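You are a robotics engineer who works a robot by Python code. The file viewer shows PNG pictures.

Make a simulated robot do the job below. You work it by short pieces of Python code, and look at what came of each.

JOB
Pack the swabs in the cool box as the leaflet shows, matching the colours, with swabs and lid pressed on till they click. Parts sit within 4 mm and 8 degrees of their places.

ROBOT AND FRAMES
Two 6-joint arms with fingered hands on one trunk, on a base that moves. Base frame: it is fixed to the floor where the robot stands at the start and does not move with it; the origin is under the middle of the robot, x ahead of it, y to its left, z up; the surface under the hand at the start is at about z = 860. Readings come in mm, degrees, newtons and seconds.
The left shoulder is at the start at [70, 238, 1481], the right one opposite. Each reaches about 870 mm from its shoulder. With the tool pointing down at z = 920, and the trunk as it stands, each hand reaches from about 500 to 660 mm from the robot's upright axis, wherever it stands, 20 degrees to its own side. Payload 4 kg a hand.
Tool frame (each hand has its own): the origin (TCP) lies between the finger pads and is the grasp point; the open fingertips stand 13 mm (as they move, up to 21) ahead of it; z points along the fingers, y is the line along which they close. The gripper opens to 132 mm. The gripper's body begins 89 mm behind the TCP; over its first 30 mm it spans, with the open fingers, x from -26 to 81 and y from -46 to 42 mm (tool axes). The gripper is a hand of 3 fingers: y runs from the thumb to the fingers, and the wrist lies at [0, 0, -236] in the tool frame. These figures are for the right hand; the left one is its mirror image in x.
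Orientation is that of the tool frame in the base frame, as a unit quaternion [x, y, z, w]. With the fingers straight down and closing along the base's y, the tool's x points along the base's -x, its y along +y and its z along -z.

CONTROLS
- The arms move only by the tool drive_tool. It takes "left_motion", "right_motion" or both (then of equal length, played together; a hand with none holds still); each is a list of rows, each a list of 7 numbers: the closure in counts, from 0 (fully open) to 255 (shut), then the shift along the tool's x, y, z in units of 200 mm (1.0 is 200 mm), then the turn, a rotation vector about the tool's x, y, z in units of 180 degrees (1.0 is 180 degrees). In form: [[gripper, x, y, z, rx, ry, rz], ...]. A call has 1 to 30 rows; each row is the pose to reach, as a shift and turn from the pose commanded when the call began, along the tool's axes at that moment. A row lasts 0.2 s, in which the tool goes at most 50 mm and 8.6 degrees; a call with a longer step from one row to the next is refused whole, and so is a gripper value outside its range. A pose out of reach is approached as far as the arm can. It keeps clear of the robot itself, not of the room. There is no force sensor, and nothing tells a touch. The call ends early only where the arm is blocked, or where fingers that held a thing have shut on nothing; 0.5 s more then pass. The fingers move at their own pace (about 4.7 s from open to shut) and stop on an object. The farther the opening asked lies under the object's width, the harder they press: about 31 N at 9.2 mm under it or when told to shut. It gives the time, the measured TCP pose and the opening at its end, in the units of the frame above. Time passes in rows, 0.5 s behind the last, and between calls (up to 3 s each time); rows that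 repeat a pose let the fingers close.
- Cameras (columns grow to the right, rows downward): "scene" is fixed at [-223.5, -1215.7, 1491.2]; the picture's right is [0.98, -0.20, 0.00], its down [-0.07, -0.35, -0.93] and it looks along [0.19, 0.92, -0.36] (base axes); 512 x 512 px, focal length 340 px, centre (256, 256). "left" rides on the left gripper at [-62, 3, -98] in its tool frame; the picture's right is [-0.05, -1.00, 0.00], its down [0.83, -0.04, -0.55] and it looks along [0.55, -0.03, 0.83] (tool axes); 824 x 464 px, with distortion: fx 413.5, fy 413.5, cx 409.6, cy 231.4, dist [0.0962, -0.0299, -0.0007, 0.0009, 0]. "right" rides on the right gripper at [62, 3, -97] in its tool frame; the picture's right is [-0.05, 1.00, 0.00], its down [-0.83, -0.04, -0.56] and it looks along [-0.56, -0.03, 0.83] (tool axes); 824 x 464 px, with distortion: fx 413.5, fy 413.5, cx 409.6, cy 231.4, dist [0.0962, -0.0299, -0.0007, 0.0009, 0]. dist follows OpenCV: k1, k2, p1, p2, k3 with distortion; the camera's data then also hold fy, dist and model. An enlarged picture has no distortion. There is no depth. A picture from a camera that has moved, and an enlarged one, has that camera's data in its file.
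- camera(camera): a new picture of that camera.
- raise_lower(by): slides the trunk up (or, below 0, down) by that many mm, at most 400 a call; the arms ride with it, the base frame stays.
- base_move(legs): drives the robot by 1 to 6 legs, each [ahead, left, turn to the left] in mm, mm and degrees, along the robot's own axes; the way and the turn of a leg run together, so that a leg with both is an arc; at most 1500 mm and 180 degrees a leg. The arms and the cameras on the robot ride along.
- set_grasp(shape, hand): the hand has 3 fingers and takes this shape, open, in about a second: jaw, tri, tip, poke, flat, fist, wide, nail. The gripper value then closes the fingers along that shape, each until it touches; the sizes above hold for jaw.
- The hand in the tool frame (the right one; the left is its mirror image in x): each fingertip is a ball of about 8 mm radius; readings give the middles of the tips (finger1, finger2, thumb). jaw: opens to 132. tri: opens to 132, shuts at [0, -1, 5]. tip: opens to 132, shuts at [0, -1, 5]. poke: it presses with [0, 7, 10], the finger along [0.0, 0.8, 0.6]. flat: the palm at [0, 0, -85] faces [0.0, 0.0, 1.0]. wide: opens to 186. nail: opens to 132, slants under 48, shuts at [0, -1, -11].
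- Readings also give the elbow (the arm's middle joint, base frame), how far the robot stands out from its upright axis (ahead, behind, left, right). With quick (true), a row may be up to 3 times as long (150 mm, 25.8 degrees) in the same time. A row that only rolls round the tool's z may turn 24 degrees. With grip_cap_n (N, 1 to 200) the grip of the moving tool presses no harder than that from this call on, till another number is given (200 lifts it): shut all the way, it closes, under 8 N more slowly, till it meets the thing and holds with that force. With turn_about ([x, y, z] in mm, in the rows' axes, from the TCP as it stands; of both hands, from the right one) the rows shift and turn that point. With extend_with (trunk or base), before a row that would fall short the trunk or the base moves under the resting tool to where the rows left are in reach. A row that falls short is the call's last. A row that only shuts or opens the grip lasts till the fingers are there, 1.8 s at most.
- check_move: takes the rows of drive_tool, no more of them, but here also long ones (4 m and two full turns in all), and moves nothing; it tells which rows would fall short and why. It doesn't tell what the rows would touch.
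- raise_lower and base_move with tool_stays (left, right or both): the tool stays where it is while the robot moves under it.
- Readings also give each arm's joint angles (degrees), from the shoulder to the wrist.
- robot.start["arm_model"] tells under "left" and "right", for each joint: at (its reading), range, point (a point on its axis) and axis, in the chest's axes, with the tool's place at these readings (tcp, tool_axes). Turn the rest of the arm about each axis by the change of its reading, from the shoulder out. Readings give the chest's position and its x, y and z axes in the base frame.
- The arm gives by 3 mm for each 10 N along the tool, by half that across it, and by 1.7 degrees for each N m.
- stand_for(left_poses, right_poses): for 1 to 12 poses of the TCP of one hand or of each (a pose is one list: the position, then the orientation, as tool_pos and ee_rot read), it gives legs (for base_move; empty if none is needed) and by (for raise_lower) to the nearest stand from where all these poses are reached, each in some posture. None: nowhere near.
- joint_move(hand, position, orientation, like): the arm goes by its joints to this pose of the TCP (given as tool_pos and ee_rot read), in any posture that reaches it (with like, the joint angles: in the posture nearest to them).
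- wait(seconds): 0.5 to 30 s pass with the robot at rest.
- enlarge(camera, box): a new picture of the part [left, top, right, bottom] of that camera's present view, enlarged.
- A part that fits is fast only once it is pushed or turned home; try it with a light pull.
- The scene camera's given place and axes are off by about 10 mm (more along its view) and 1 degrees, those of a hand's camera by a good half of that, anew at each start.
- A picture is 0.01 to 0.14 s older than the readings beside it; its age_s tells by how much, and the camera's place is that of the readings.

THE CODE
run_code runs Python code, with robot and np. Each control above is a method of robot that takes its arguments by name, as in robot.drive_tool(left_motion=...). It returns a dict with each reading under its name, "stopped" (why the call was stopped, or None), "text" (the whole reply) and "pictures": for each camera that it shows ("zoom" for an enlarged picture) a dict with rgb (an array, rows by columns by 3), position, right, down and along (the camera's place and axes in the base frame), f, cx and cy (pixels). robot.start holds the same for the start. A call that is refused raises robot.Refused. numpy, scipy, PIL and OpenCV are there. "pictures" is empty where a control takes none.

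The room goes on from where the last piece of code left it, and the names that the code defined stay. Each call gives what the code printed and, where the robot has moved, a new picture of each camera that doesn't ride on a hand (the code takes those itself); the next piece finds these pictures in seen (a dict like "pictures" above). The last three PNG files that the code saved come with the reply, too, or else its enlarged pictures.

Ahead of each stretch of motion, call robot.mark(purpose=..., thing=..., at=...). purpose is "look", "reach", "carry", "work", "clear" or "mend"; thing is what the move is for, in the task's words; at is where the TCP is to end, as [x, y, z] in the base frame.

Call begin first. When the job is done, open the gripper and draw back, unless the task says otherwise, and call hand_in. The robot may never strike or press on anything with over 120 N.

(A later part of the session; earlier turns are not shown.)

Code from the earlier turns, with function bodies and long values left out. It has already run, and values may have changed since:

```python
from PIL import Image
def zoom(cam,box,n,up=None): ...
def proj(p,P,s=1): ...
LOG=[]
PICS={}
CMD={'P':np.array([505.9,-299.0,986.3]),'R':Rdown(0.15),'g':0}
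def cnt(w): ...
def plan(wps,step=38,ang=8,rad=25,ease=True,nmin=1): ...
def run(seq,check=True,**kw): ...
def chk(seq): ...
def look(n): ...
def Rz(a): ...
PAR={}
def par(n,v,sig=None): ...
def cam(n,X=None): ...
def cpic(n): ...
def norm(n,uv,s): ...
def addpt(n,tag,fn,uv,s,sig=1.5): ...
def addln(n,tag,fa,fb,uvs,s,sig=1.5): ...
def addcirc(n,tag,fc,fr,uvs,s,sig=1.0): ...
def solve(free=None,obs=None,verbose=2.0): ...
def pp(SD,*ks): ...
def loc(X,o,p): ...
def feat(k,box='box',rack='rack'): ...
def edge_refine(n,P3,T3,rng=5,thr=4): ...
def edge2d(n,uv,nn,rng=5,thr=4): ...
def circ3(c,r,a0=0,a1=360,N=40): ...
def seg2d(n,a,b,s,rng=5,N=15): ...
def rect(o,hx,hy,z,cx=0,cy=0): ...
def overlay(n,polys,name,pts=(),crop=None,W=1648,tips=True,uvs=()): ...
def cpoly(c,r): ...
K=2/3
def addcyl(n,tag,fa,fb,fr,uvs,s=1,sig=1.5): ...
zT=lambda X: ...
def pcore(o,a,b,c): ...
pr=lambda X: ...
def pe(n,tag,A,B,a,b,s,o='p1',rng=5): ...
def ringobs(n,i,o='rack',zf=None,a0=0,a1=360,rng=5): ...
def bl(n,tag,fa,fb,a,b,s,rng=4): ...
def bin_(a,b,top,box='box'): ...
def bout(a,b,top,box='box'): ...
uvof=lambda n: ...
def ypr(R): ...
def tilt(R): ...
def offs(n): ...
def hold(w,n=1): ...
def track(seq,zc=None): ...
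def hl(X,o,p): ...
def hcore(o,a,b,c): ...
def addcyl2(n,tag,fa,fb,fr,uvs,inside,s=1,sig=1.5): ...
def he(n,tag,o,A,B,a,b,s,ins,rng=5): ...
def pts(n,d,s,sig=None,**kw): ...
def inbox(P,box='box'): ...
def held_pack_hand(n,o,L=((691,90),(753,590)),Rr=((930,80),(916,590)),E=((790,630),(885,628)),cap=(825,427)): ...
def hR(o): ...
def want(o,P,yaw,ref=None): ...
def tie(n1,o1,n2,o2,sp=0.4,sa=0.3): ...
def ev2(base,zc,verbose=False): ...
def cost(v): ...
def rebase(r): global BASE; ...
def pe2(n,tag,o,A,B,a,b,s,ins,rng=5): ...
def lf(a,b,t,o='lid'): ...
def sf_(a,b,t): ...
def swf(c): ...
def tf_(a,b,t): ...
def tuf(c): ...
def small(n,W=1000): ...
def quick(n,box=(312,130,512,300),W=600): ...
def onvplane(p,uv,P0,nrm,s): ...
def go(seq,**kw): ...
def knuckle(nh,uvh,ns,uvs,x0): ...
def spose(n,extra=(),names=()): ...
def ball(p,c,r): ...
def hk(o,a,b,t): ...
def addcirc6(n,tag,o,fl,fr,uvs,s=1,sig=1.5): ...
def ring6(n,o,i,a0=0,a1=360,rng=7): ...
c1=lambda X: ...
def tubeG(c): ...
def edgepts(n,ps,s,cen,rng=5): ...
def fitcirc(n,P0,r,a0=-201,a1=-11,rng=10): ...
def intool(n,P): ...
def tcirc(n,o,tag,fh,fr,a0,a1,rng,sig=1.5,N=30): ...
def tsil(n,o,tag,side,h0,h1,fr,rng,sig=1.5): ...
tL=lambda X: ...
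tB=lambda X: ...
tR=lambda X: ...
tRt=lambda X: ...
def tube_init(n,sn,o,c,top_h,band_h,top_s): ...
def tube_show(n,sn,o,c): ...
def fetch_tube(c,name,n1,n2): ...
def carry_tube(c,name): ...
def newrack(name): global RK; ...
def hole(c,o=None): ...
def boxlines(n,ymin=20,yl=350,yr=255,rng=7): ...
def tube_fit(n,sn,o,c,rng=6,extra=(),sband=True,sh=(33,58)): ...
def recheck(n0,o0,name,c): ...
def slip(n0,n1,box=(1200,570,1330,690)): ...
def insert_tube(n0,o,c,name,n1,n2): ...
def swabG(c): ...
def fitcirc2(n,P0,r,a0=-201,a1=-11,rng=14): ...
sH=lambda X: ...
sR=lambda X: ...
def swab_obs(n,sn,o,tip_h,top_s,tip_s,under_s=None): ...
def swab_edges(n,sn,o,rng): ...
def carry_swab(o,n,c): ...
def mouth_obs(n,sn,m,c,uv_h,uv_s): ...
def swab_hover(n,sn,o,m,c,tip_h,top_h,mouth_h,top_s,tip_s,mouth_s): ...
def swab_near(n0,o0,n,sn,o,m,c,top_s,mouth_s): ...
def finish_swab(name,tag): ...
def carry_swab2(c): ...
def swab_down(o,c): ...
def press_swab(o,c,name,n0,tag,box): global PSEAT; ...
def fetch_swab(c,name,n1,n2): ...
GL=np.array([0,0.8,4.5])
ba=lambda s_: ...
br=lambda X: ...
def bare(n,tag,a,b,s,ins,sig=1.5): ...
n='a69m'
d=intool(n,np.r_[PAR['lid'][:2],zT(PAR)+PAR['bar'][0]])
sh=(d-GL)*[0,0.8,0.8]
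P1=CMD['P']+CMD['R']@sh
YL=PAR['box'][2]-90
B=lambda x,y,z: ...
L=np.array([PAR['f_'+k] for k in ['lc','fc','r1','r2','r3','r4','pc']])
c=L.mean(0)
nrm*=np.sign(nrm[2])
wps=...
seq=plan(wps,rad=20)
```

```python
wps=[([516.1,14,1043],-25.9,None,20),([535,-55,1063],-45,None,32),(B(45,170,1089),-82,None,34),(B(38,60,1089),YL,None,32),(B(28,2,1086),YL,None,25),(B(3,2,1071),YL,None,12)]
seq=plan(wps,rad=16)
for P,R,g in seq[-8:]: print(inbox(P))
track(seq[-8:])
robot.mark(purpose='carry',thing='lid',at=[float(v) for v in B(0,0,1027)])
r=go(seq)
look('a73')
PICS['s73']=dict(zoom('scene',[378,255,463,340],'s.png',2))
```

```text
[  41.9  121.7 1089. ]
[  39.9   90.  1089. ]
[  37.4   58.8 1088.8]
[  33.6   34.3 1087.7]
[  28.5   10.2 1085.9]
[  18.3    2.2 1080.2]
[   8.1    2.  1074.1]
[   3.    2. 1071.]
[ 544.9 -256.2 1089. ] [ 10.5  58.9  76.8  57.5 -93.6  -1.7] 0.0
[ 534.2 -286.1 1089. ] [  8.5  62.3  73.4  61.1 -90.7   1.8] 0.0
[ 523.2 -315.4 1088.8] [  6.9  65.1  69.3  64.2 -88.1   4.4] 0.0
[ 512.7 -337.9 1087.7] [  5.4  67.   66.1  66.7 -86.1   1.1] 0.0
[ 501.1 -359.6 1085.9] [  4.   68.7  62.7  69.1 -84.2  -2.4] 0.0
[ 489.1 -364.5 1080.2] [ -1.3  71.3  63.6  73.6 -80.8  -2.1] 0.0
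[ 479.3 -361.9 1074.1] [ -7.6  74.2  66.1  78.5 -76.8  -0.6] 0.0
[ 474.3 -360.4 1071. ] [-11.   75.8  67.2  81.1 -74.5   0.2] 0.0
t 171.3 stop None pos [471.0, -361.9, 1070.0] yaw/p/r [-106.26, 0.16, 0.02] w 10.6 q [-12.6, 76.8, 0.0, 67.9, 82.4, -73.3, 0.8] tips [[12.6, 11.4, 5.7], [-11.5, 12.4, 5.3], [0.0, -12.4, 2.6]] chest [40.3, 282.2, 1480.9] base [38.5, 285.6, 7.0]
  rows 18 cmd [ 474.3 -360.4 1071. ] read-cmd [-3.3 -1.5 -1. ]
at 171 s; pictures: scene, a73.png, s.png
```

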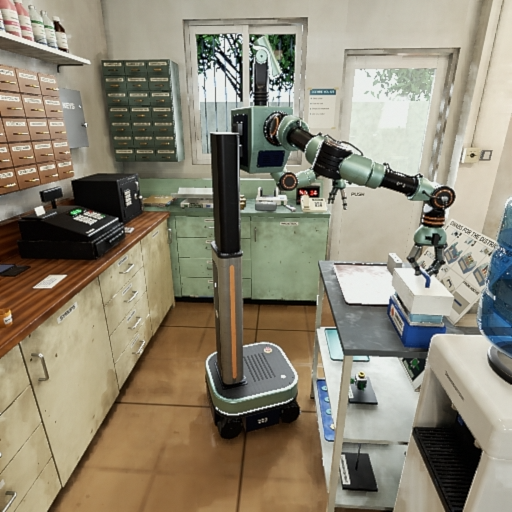

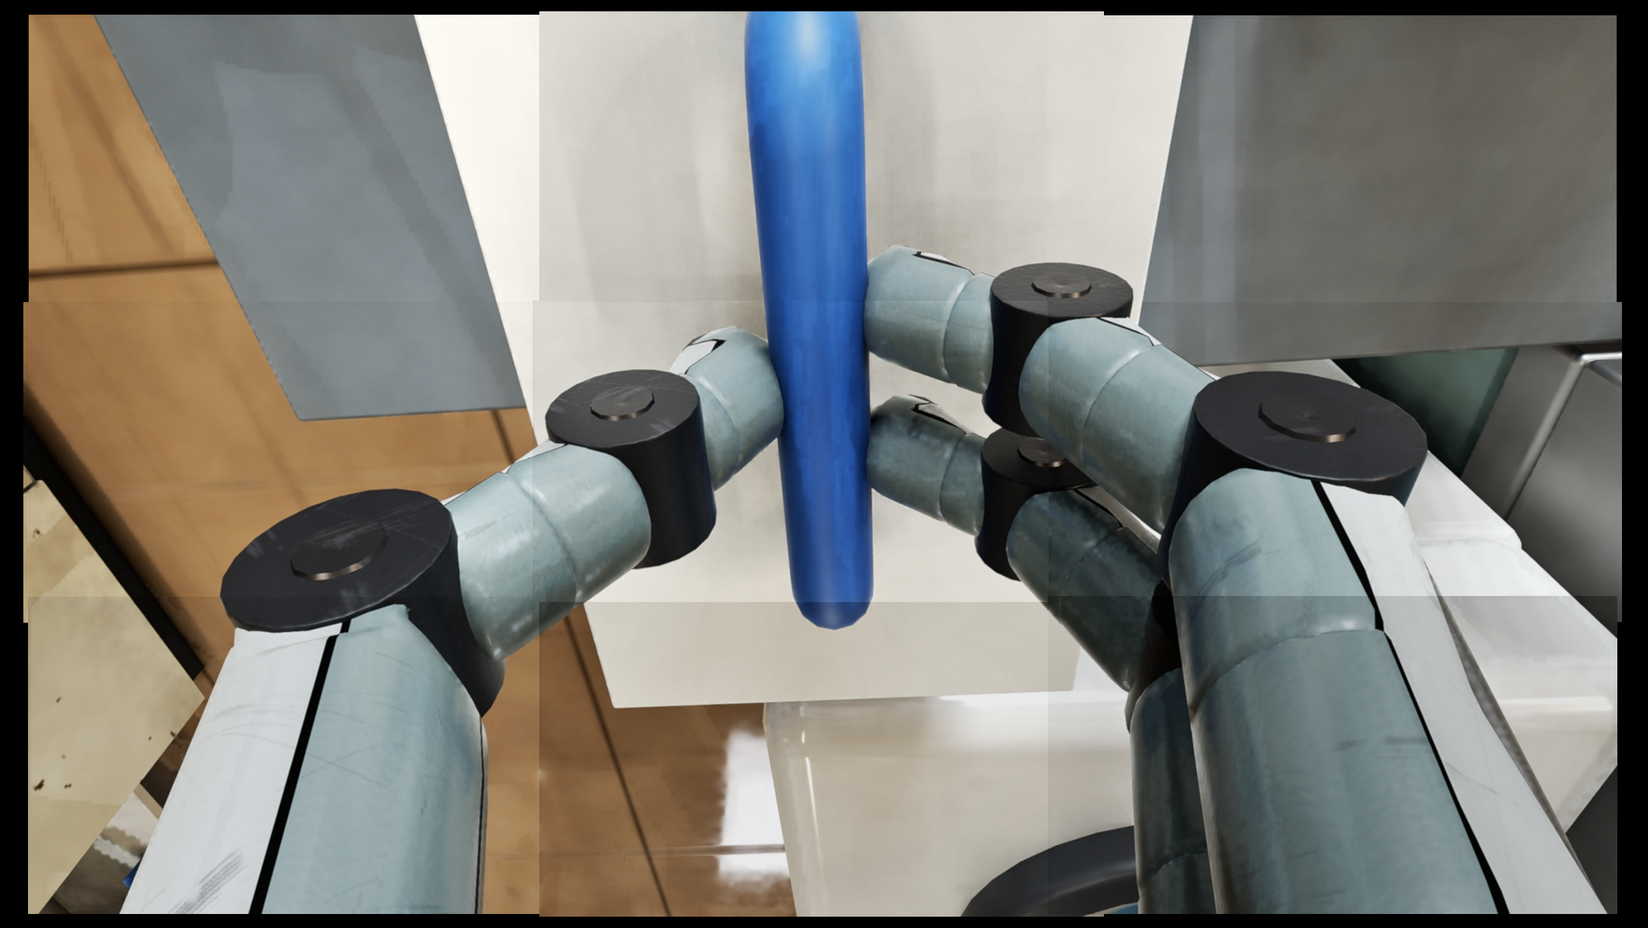

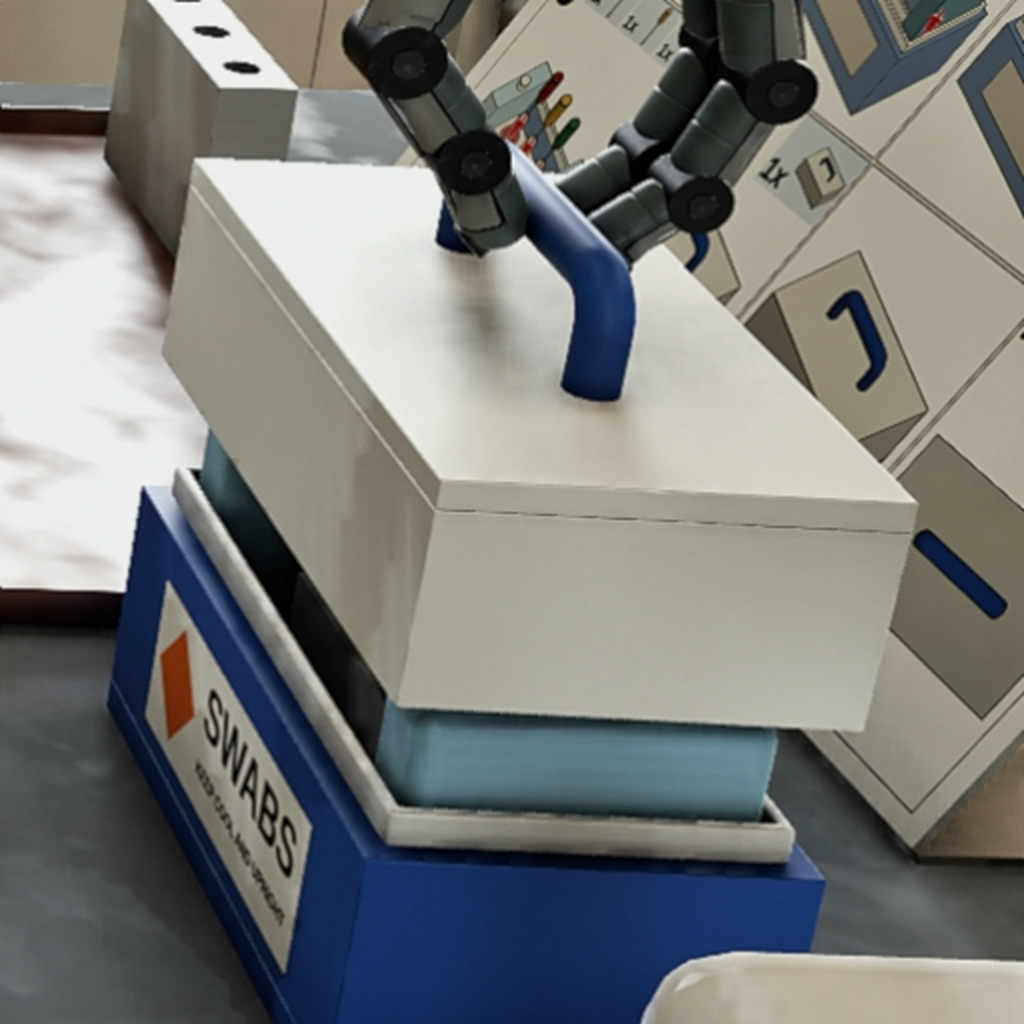

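```python
lc_=lambda o,sx,sy,top: (lambda X: hl(X,o,[sx*X['ld'][0],sy*X['ld'][1],X['ld'][2]*top]))
def lidfit(a,s,o,tc,sp,P0,hand=((613.5,708),(1072,690),(420,38),(528,428),(1189,38),(1143,300))):
    par(o,list(P0)+[0,0,YL]); n=a+'m'
    addpt(n,'l+-',lc_(o,1,-1,1),hand[0],K); addpt(n,'l++',lc_(o,1,1,1),hand[1],K)
    bl(n,'lL',lc_(o,-1,-1,1),lc_(o,1,-1,1),hand[2],hand[3],K)
    bl(n,'lR',lc_(o,-1,1,1),lc_(o,1,1,1),hand[4],hand[5],K)
    if tc: pts(n,{'tc':tc},K)
    for k,uv in zip([(-1,-1,1),(1,-1,1),(1,1,1),(-1,-1,0),(1,-1,0),(1,1,0)],sp): addpt(s,'l%d%d%d'%k,lc_(o,*k),uv,2,2.0)
    SD=spose(n,[o],[s]); pp(SD,o,'pose_'+a)
    print('in box',inbox(PAR[o][:3]),'dyaw',round(PAR[o][5]-YL,2),'tilt(box axes)',np.round(Rz(PAR['box'][2]).T@np.r_[PAR[o][3:5],0],2).tolist(),'offs',offs(n),'in tool',intool(n,PAR[o][:3]))
    for sx in(-1,1):
        for sy in(-1,1): print(inbox(lc_(o,sx,sy,0)(PAR)))
lidfit('a73','s73','L73',(299,419),[(195,159),(440,480),(917,503),(162,355),(398,707),(863,731)],B(0,0,977))
for k in['sh-+','sh--','sh+-','bo-+']:
    print(k,np.array(proj(cpic('s73'),feat(k)(PAR)))*2)
```

```text
rms 0.48
L73 [470.14, -362.63, 976.4, -0.22, 0.61, -105.96] +- [0.35, 0.42, 0.33, 0.13, 0.2, 0.1]
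pose_a73 [0.06, -0.33, -0.95, -0.02, 0.0, -0.01] +- [0.32, 0.4, 0.38, 0.07, 0.07, 0.07]
in box [ -0.4  -1.3 976.4] dyaw 0.13 tilt(box axes) [-0.38, 0.53, 0.0] offs (array([-3.7, -1.8, -1.4]), array([-0.1,  0.1, -0.2])) in tool [-0.4 -0.2 93.2]
[-55.1  98.1 976.2]
[ 53.8  98.4 975.2]
[ -54.7 -100.9  977.6]
[  54.2 -100.7  976.6]
sh-+ [[142.2 482.4]]
sh-- [[366.4 858.3]]
sh+- [[826.  879.5]]
bo-+ [[107.  704.6]]
at 171 s; pictures: none, as the robot has not moved
```

```python
P,R=want('L73',B(0,0,947),YL); print(P,P-CMD['P'])
seq=plan([(P,R,None,11)]); track(seq)
r=go(seq)
look('a74'); small('a74',824)
PICS['s74']=dict(zoom('scene',[378,255,463,340],'s.png',2))
```

```text
[ 474.1 -359.7 1041.6] [ -0.2   0.7 -29.4]
[ 474.3 -360.3 1065.3] [-10.3  74.8  66.8  80.1 -74.6  -0.1] 0.0
[ 474.2 -360.1 1055.9] [ -8.9  72.8  65.8  78.  -74.8  -0.8] 0.0
[ 474.2 -359.8 1046.4] [ -7.6  70.9  64.8  76.1 -74.8  -1.5] 0.0
[ 474.1 -359.7 1041.6] [ -6.9  70.1  64.2  75.2 -74.8  -1.9] 0.0
t 172.3 stop None pos [470.0, -361.6, 1040.9] yaw/p/r [-106.26, -0.39, 0.44] w 10.6 q [-7.5, 70.3, 0.0, 64.4, 75.8, -74.4, -1.9] tips [[12.6, 11.4, 5.7], [-11.5, 12.4, 5.3], [0.0, -12.4, 2.6]] chest [40.4, 282.3, 1480.9] base [38.5, 285.6, 7.0]
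  rows 4 cmd [ 474.1 -359.7 1041.6] read-cmd [-4.1 -1.9 -0.7]
at 172 s; pictures: scene, a74.png, s.png
```

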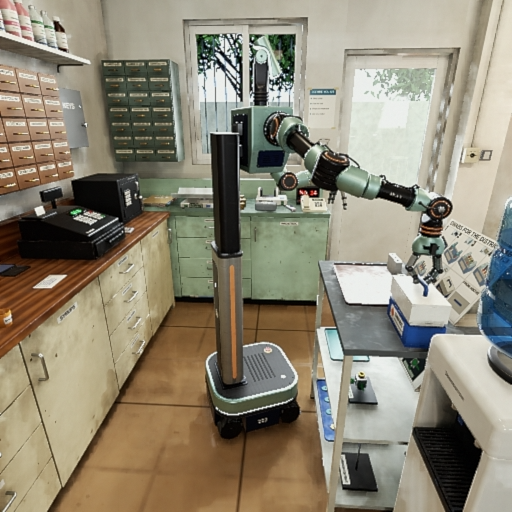

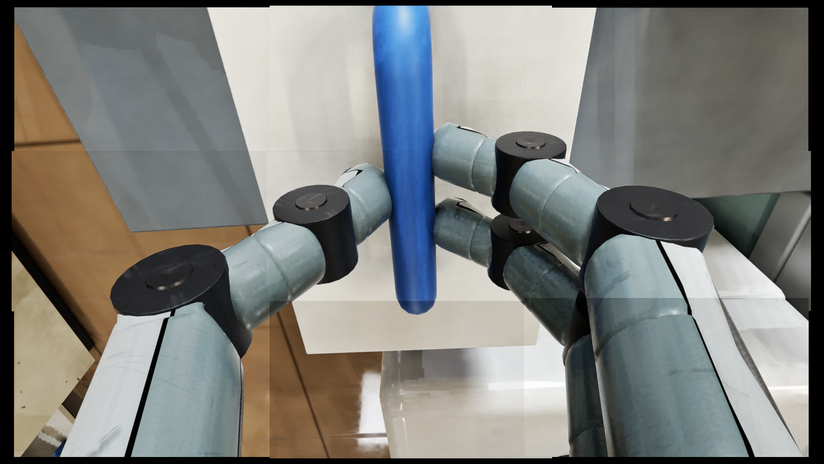

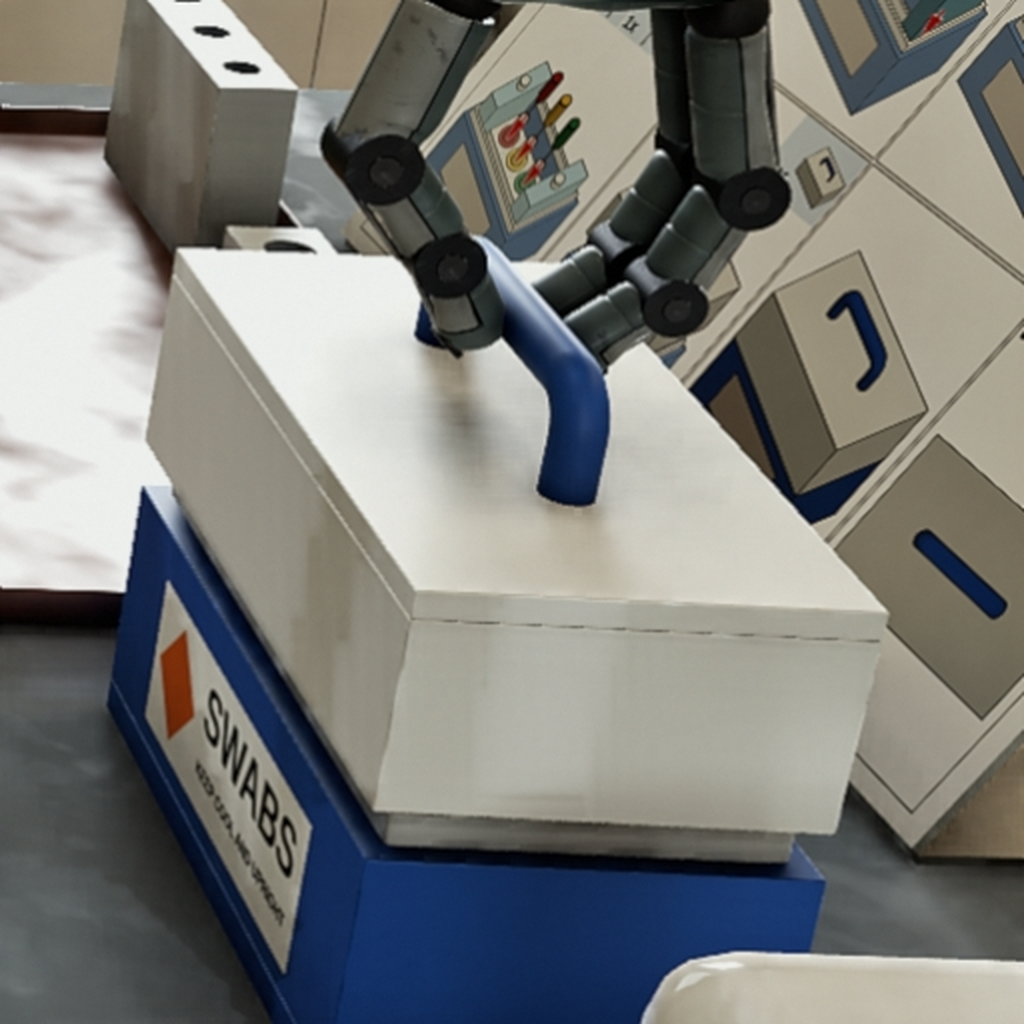

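```python
tie('a73m','L73','a74m','L74',0.15,0.1)
lidfit('a74','s74','L74',(263,463),[(176,248.5),(415,588),(887,611),(146,439),(374,810),(836,833)],B(0,0,947))
im=Image.fromarray(PICS['a74m']['rgb']).crop((int(213*1.5),int(413*1.5),int(313*1.5),int(513*1.5))).resize((600,600),Image.LANCZOS); im.save('c.png')
```

```text
rms 0.52
L74 [470.02, -361.26, 947.76, 0.25, 0.17, -105.94] +- [0.3, 0.36, 0.27, 0.09, 0.1, 0.09]
pose_a74 [0.18, -0.34, -0.18, -0.04, 0.04, -0.03] +- [0.31, 0.34, 0.28, 0.07, 0.07, 0.07]
in box [ -0.9   0.  947.8] dyaw 0.14 tilt(box axes) [0.19, 0.23, 0.0] offs (array([-4.3, -1.9, -0.7]), array([ 0.2,  0.3, -0.1])) in tool [-0.4 -0.3 93.2]
[-55.6  99.4 948.3]
[ 53.3  99.7 947.9]
[-55.1 -99.6 947.6]
[ 53.8 -99.4 947.2]
at 172 s; pictures: c.png
```

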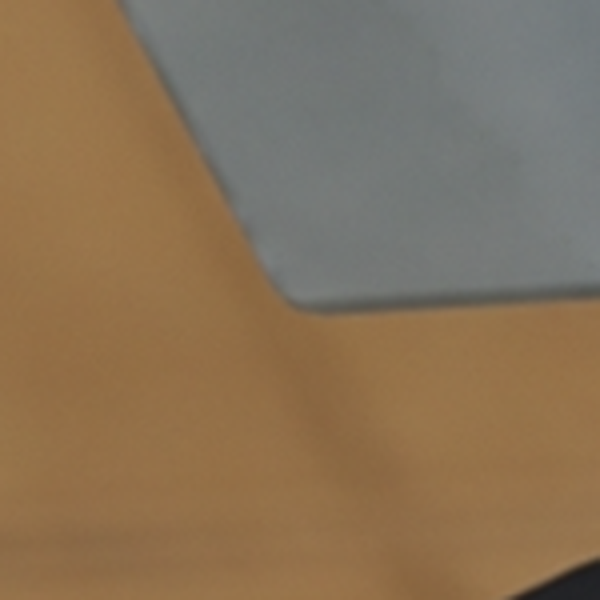

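```python
ref=(CMD['P'].copy(),CMD['R'].copy())
P1,R1=want('L74',B(0.2,0,945),YL,ref); P2,R2=want('L74',B(0.3,0,934),YL,ref)
seq=plan([(P1,R1,None,3),(P2,R2,None,4)],rad=0.5,ease=False)
for s in seq: print(s[0])
r=go(seq)
look('a75'); small('a75',824)
PICS['s75']=dict(zoom('scene',[378,255,463,340],'s.png',2))
```

```text
[ 474.9 -359.6 1039. ]
[ 475.  -359.6 1035.3]
[ 475.  -359.6 1031.6]
[ 475.  -359.6 1027.9]
t 173.5 stop None pos [470.2, -360.6, 1028.7] yaw/p/r [-106.67, -0.62, -0.25] w 10.6 q [-5.8, 67.9, 0.0, 63.2, 72.7, -74.1, -2.0] tips [[12.6, 11.4, 5.7], [-11.5, 12.4, 5.3], [0.0, -12.4, 2.6]] chest [39.8, 282.7, 1481.0] base [38.5, 285.6, 7.0]
  rows 4 cmd [ 475.  -359.6 1027.9] read-cmd [-4.8 -1.   0.8]
at 174 s; pictures: scene, a75.png, s.png
```

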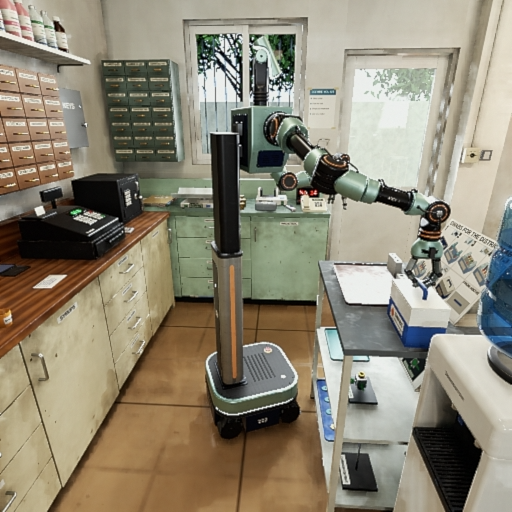

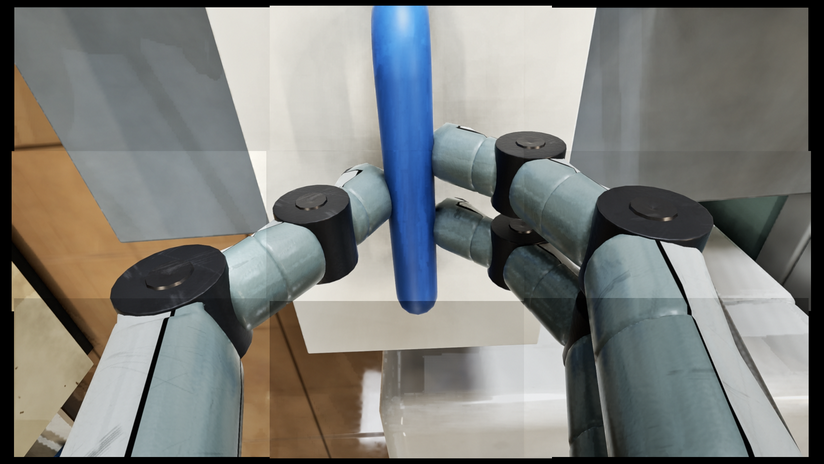

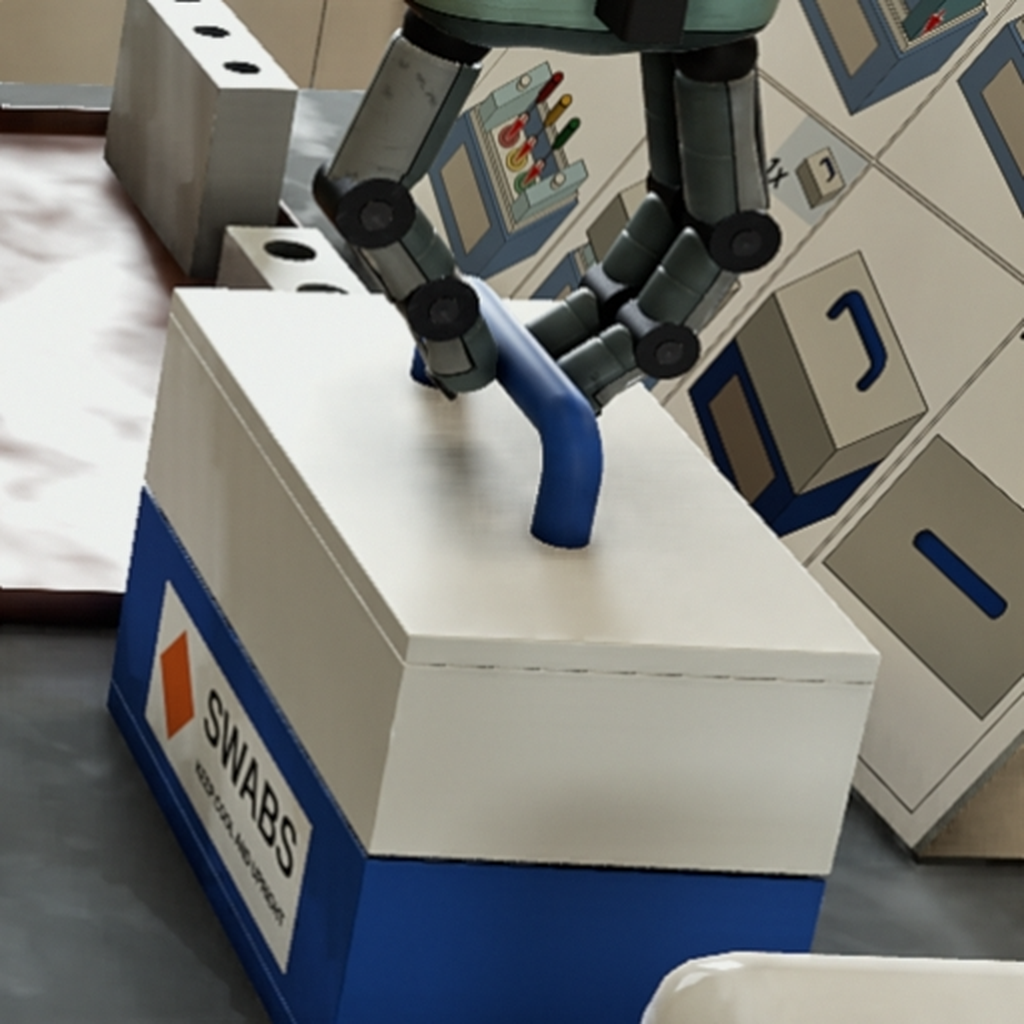

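```python
lidfit('a75','s75','L75',(240,483),[(174,288.5),(409.5,634),(879,654),(145,482),(367,855),(831,875)],B(0,0,935),hand=((617,708),(1075,688),(419,38),(529,428),(1187,38),(1143,300)))
z=zoom('scene',[400,312,456,340],'z.png',2)
```

```text
rms 0.45
L75 [471.16, -361.83, 935.21, -0.09, -0.11, -106.1] +- [0.34, 0.4, 0.31, 0.13, 0.21, 0.1]
pose_a75 [-0.11, -0.32, -0.46, -0.03, 0.02, -0.03] +- [0.31, 0.39, 0.34, 0.08, 0.07, 0.07]
in box [  0.3  -0.2 935.2] dyaw -0.01 tilt(box axes) [-0.06, -0.14, 0.0] offs (array([-4.7, -1.9,  0.2]), array([-0.2,  0.1, -0.4])) in tool [ 0.1 -0.3 92.9]
[-54.1  99.3 935. ]
[ 54.8  99.3 935.2]
[-54.2 -99.7 935.2]
[ 54.8 -99.7 935.4]
at 174 s; pictures: z.png
```

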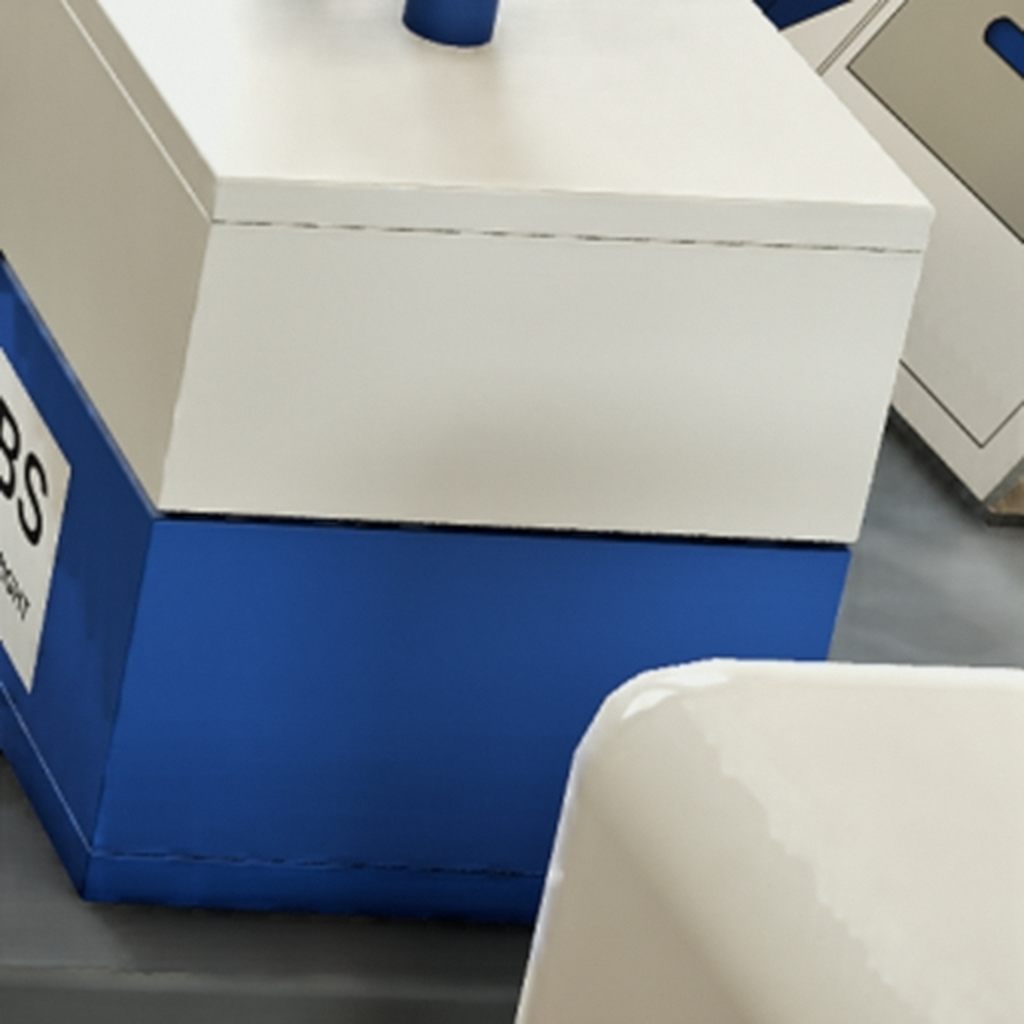

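```python
PS=CMD['P'].copy(); RS=CMD['R'].copy()
robot.mark(purpose='work',thing='lid',at=[float(v) for v in B(0,0,1026)])
seq=[(PS-[0,0,d],RS,255) for d in(2,4,5.7,7)]
r=run(seq,grip_cap_n=30)
look('a76'); small('a76',824)
PICS['s76']=dict(zoom('scene',[378,255,463,340],'s.png',2))
z=zoom('scene',[400,312,456,340],'z.png',2)
```

```text
t 174.4 stop None pos [471.9, -360.8, 1028.8] yaw/p/r [-106.58, -0.85, -0.37] w 10.9 q [-4.8, 67.1, 0.0, 62.4, 71.6, -74.3, -2.6] tips [[12.6, 11.4, 5.7], [-12.0, 11.2, 4.4], [0.2, -12.3, 2.7]] chest [39.1, 285.1, 1480.8] base [38.5, 285.6, 6.9]
  rows 4 cmd [ 475.  -359.6 1020.9] read-cmd [-3.1 -1.2  7.9]
at 174 s; pictures: scene, a76.png, s.png, z.png
```

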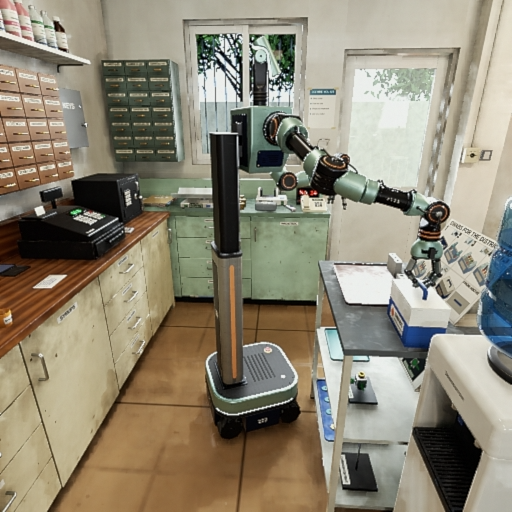

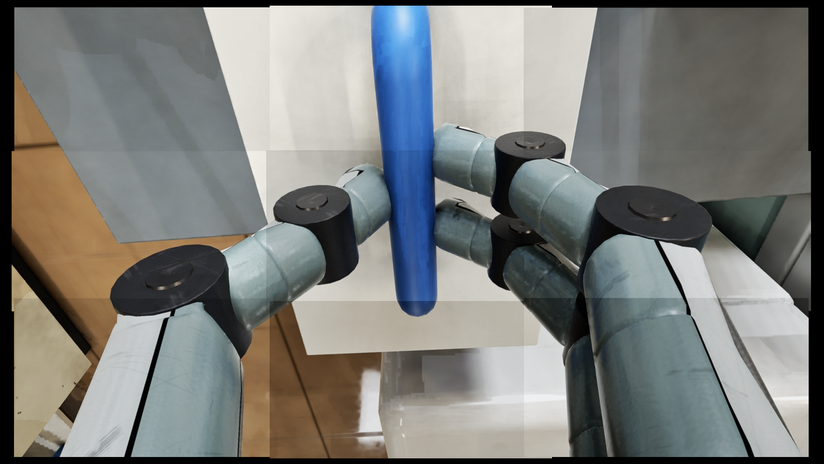

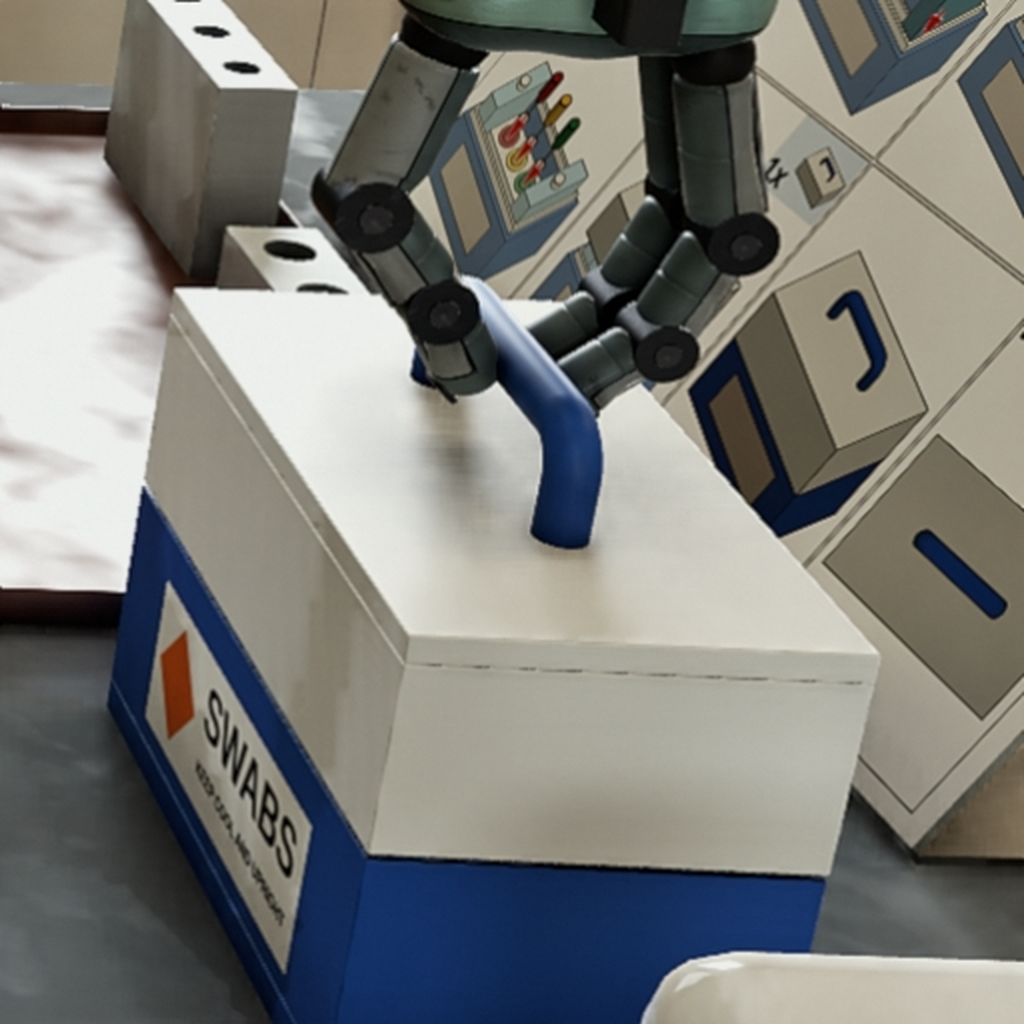

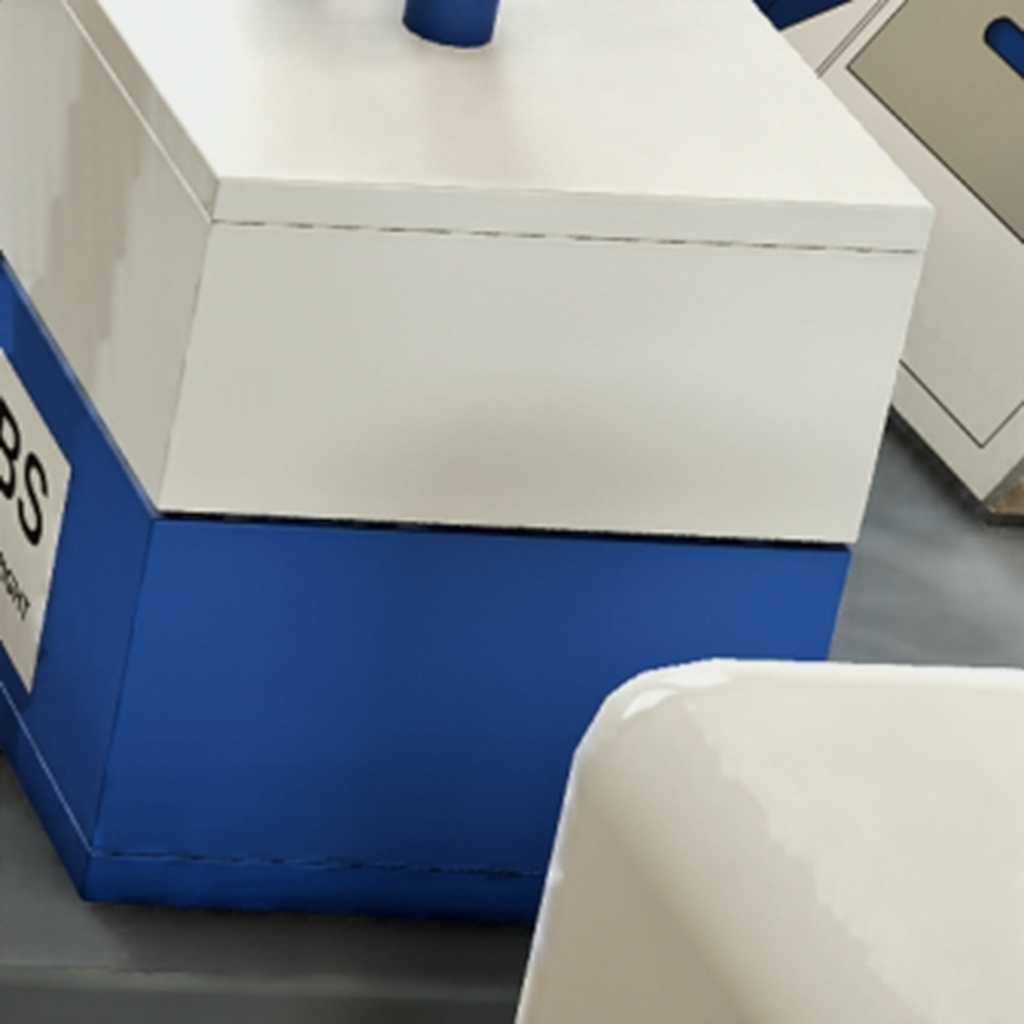

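```python
seq=[(PS-[0,0,d],RS,255) for d in(8.8,10.5,12)]
r=run(seq)
look('a77'); small('a77',824)
PICS['s77']=dict(zoom('scene',[378,255,463,340],'s.png',2))
z=zoom('scene',[400,312,456,340],'z.png',2)
```

```text
t 175.4 stop None pos [471.1, -361.8, 1026.3] yaw/p/r [-106.58, -0.92, -0.46] w 11.1 q [-3.6, 66.2, 0.0, 61.3, 70.4, -74.6, -3.4] tips [[12.6, 11.4, 5.7], [-12.0, 11.2, 4.4], [0.2, -12.3, 2.7]] chest [37.6, 286.9, 1482.0] base [38.5, 285.6, 7.0]
  rows 3 cmd [ 475.  -359.6 1015.9] read-cmd [-3.9 -2.2 10.4]
at 175 s; pictures: scene, a77.png, s.png, z.png
```

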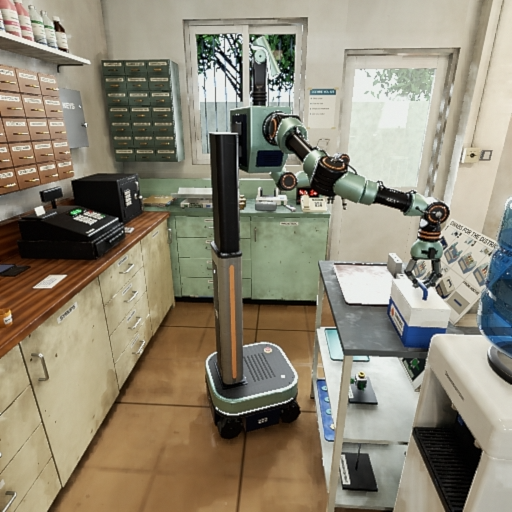

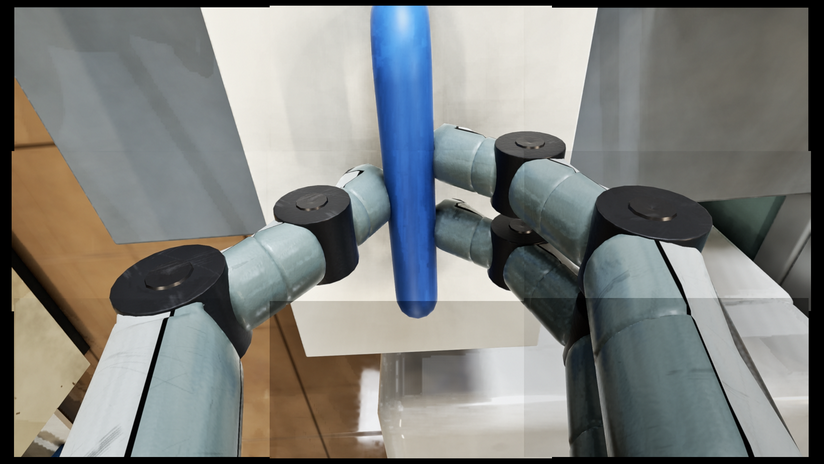

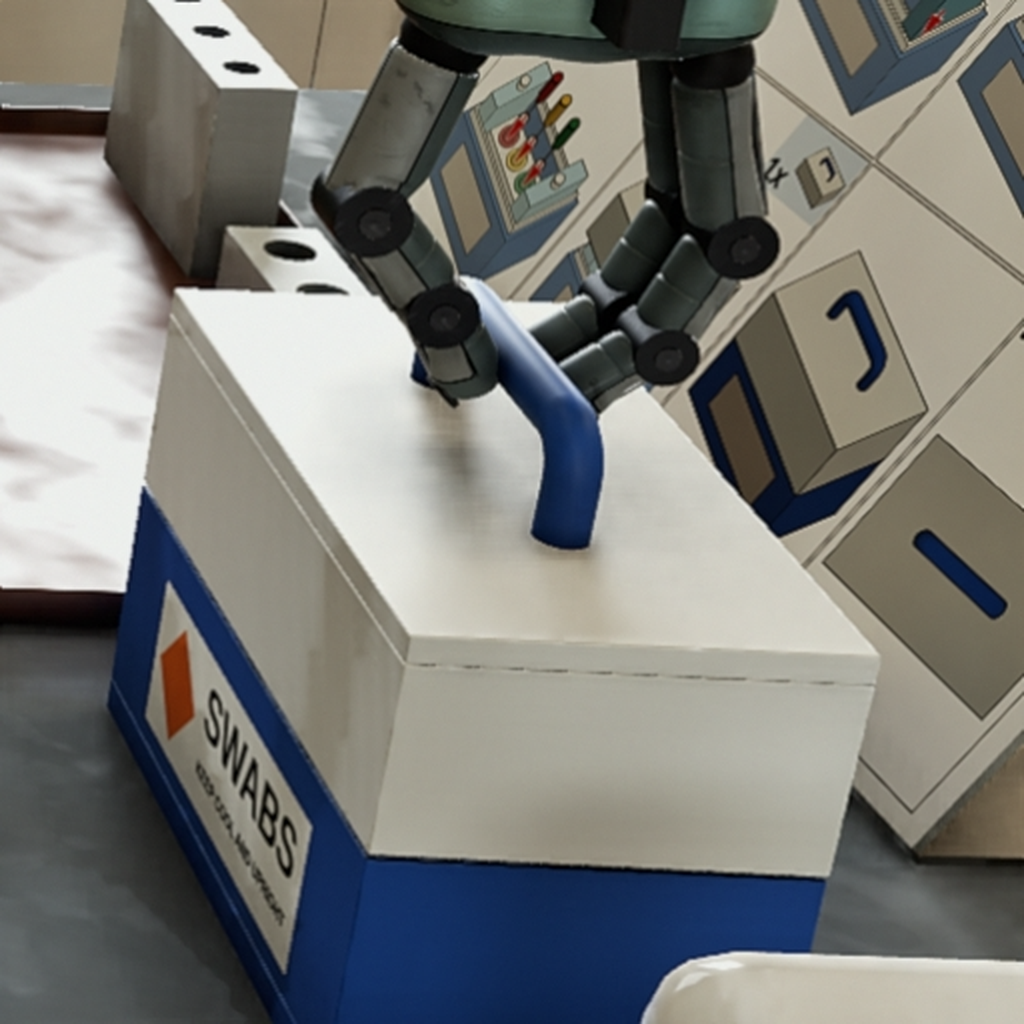

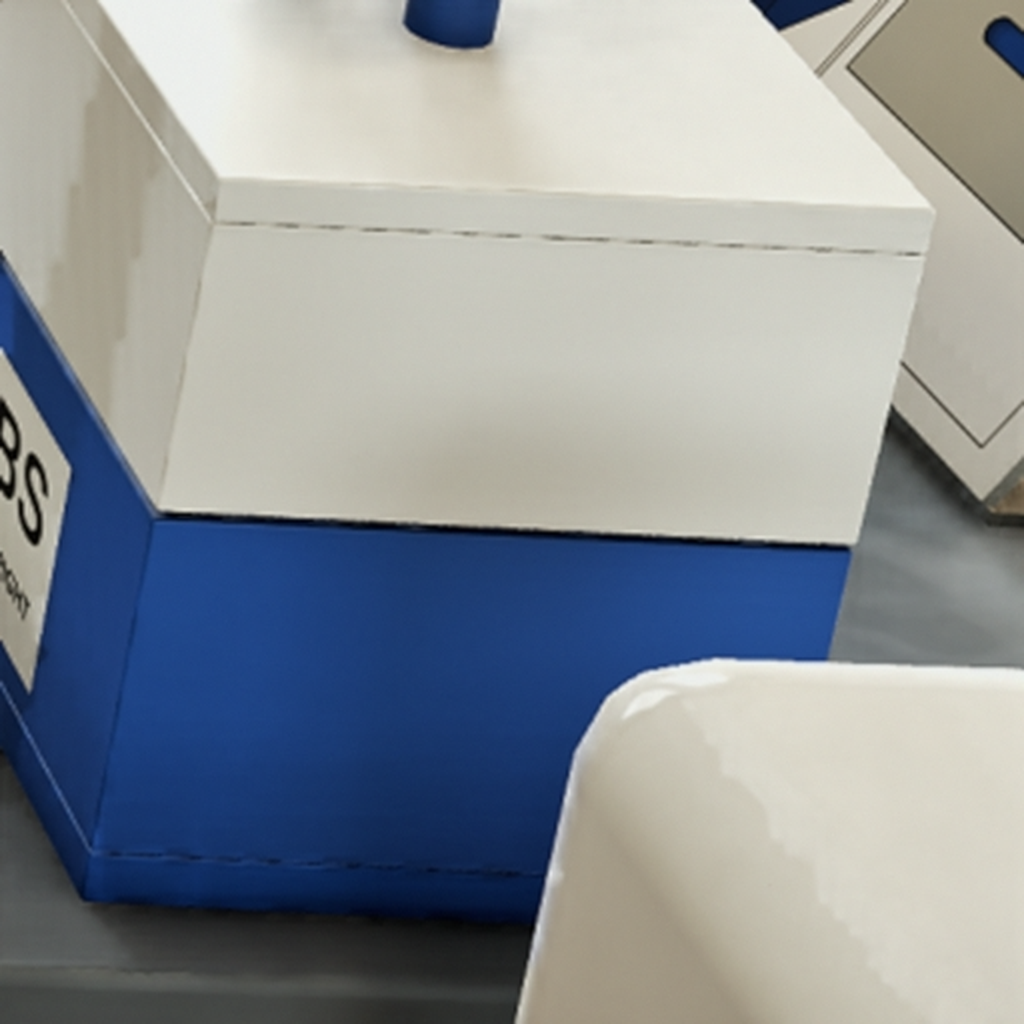

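```python
seq=[(PS+[0,0,d],RS,255) for d in(-8,-3,1,3.5,5)]
r=run(seq)
look('a78'); small('a78',824)
PICS['s78']=dict(zoom('scene',[378,255,463,340],'s.png',2))
z=zoom('scene',[400,312,456,340],'z.png',2)
```

```text
t 176.7 stop None pos [471.6, -360.5, 1033.1] yaw/p/r [-106.67, -0.71, -0.19] w 11.1 q [-7.1, 69.1, 0.0, 64.2, 74.1, -73.7, -1.3] tips [[12.6, 11.4, 5.7], [-12.0, 11.2, 4.4], [0.2, -12.3, 2.7]] chest [40.2, 283.1, 1482.6] base [38.5, 285.6, 7.0]
  rows 5 cmd [ 475.  -359.6 1032.9] read-cmd [-3.4 -0.9  0.2]
at 177 s; pictures: scene, a78.png, s.png, z.png
```

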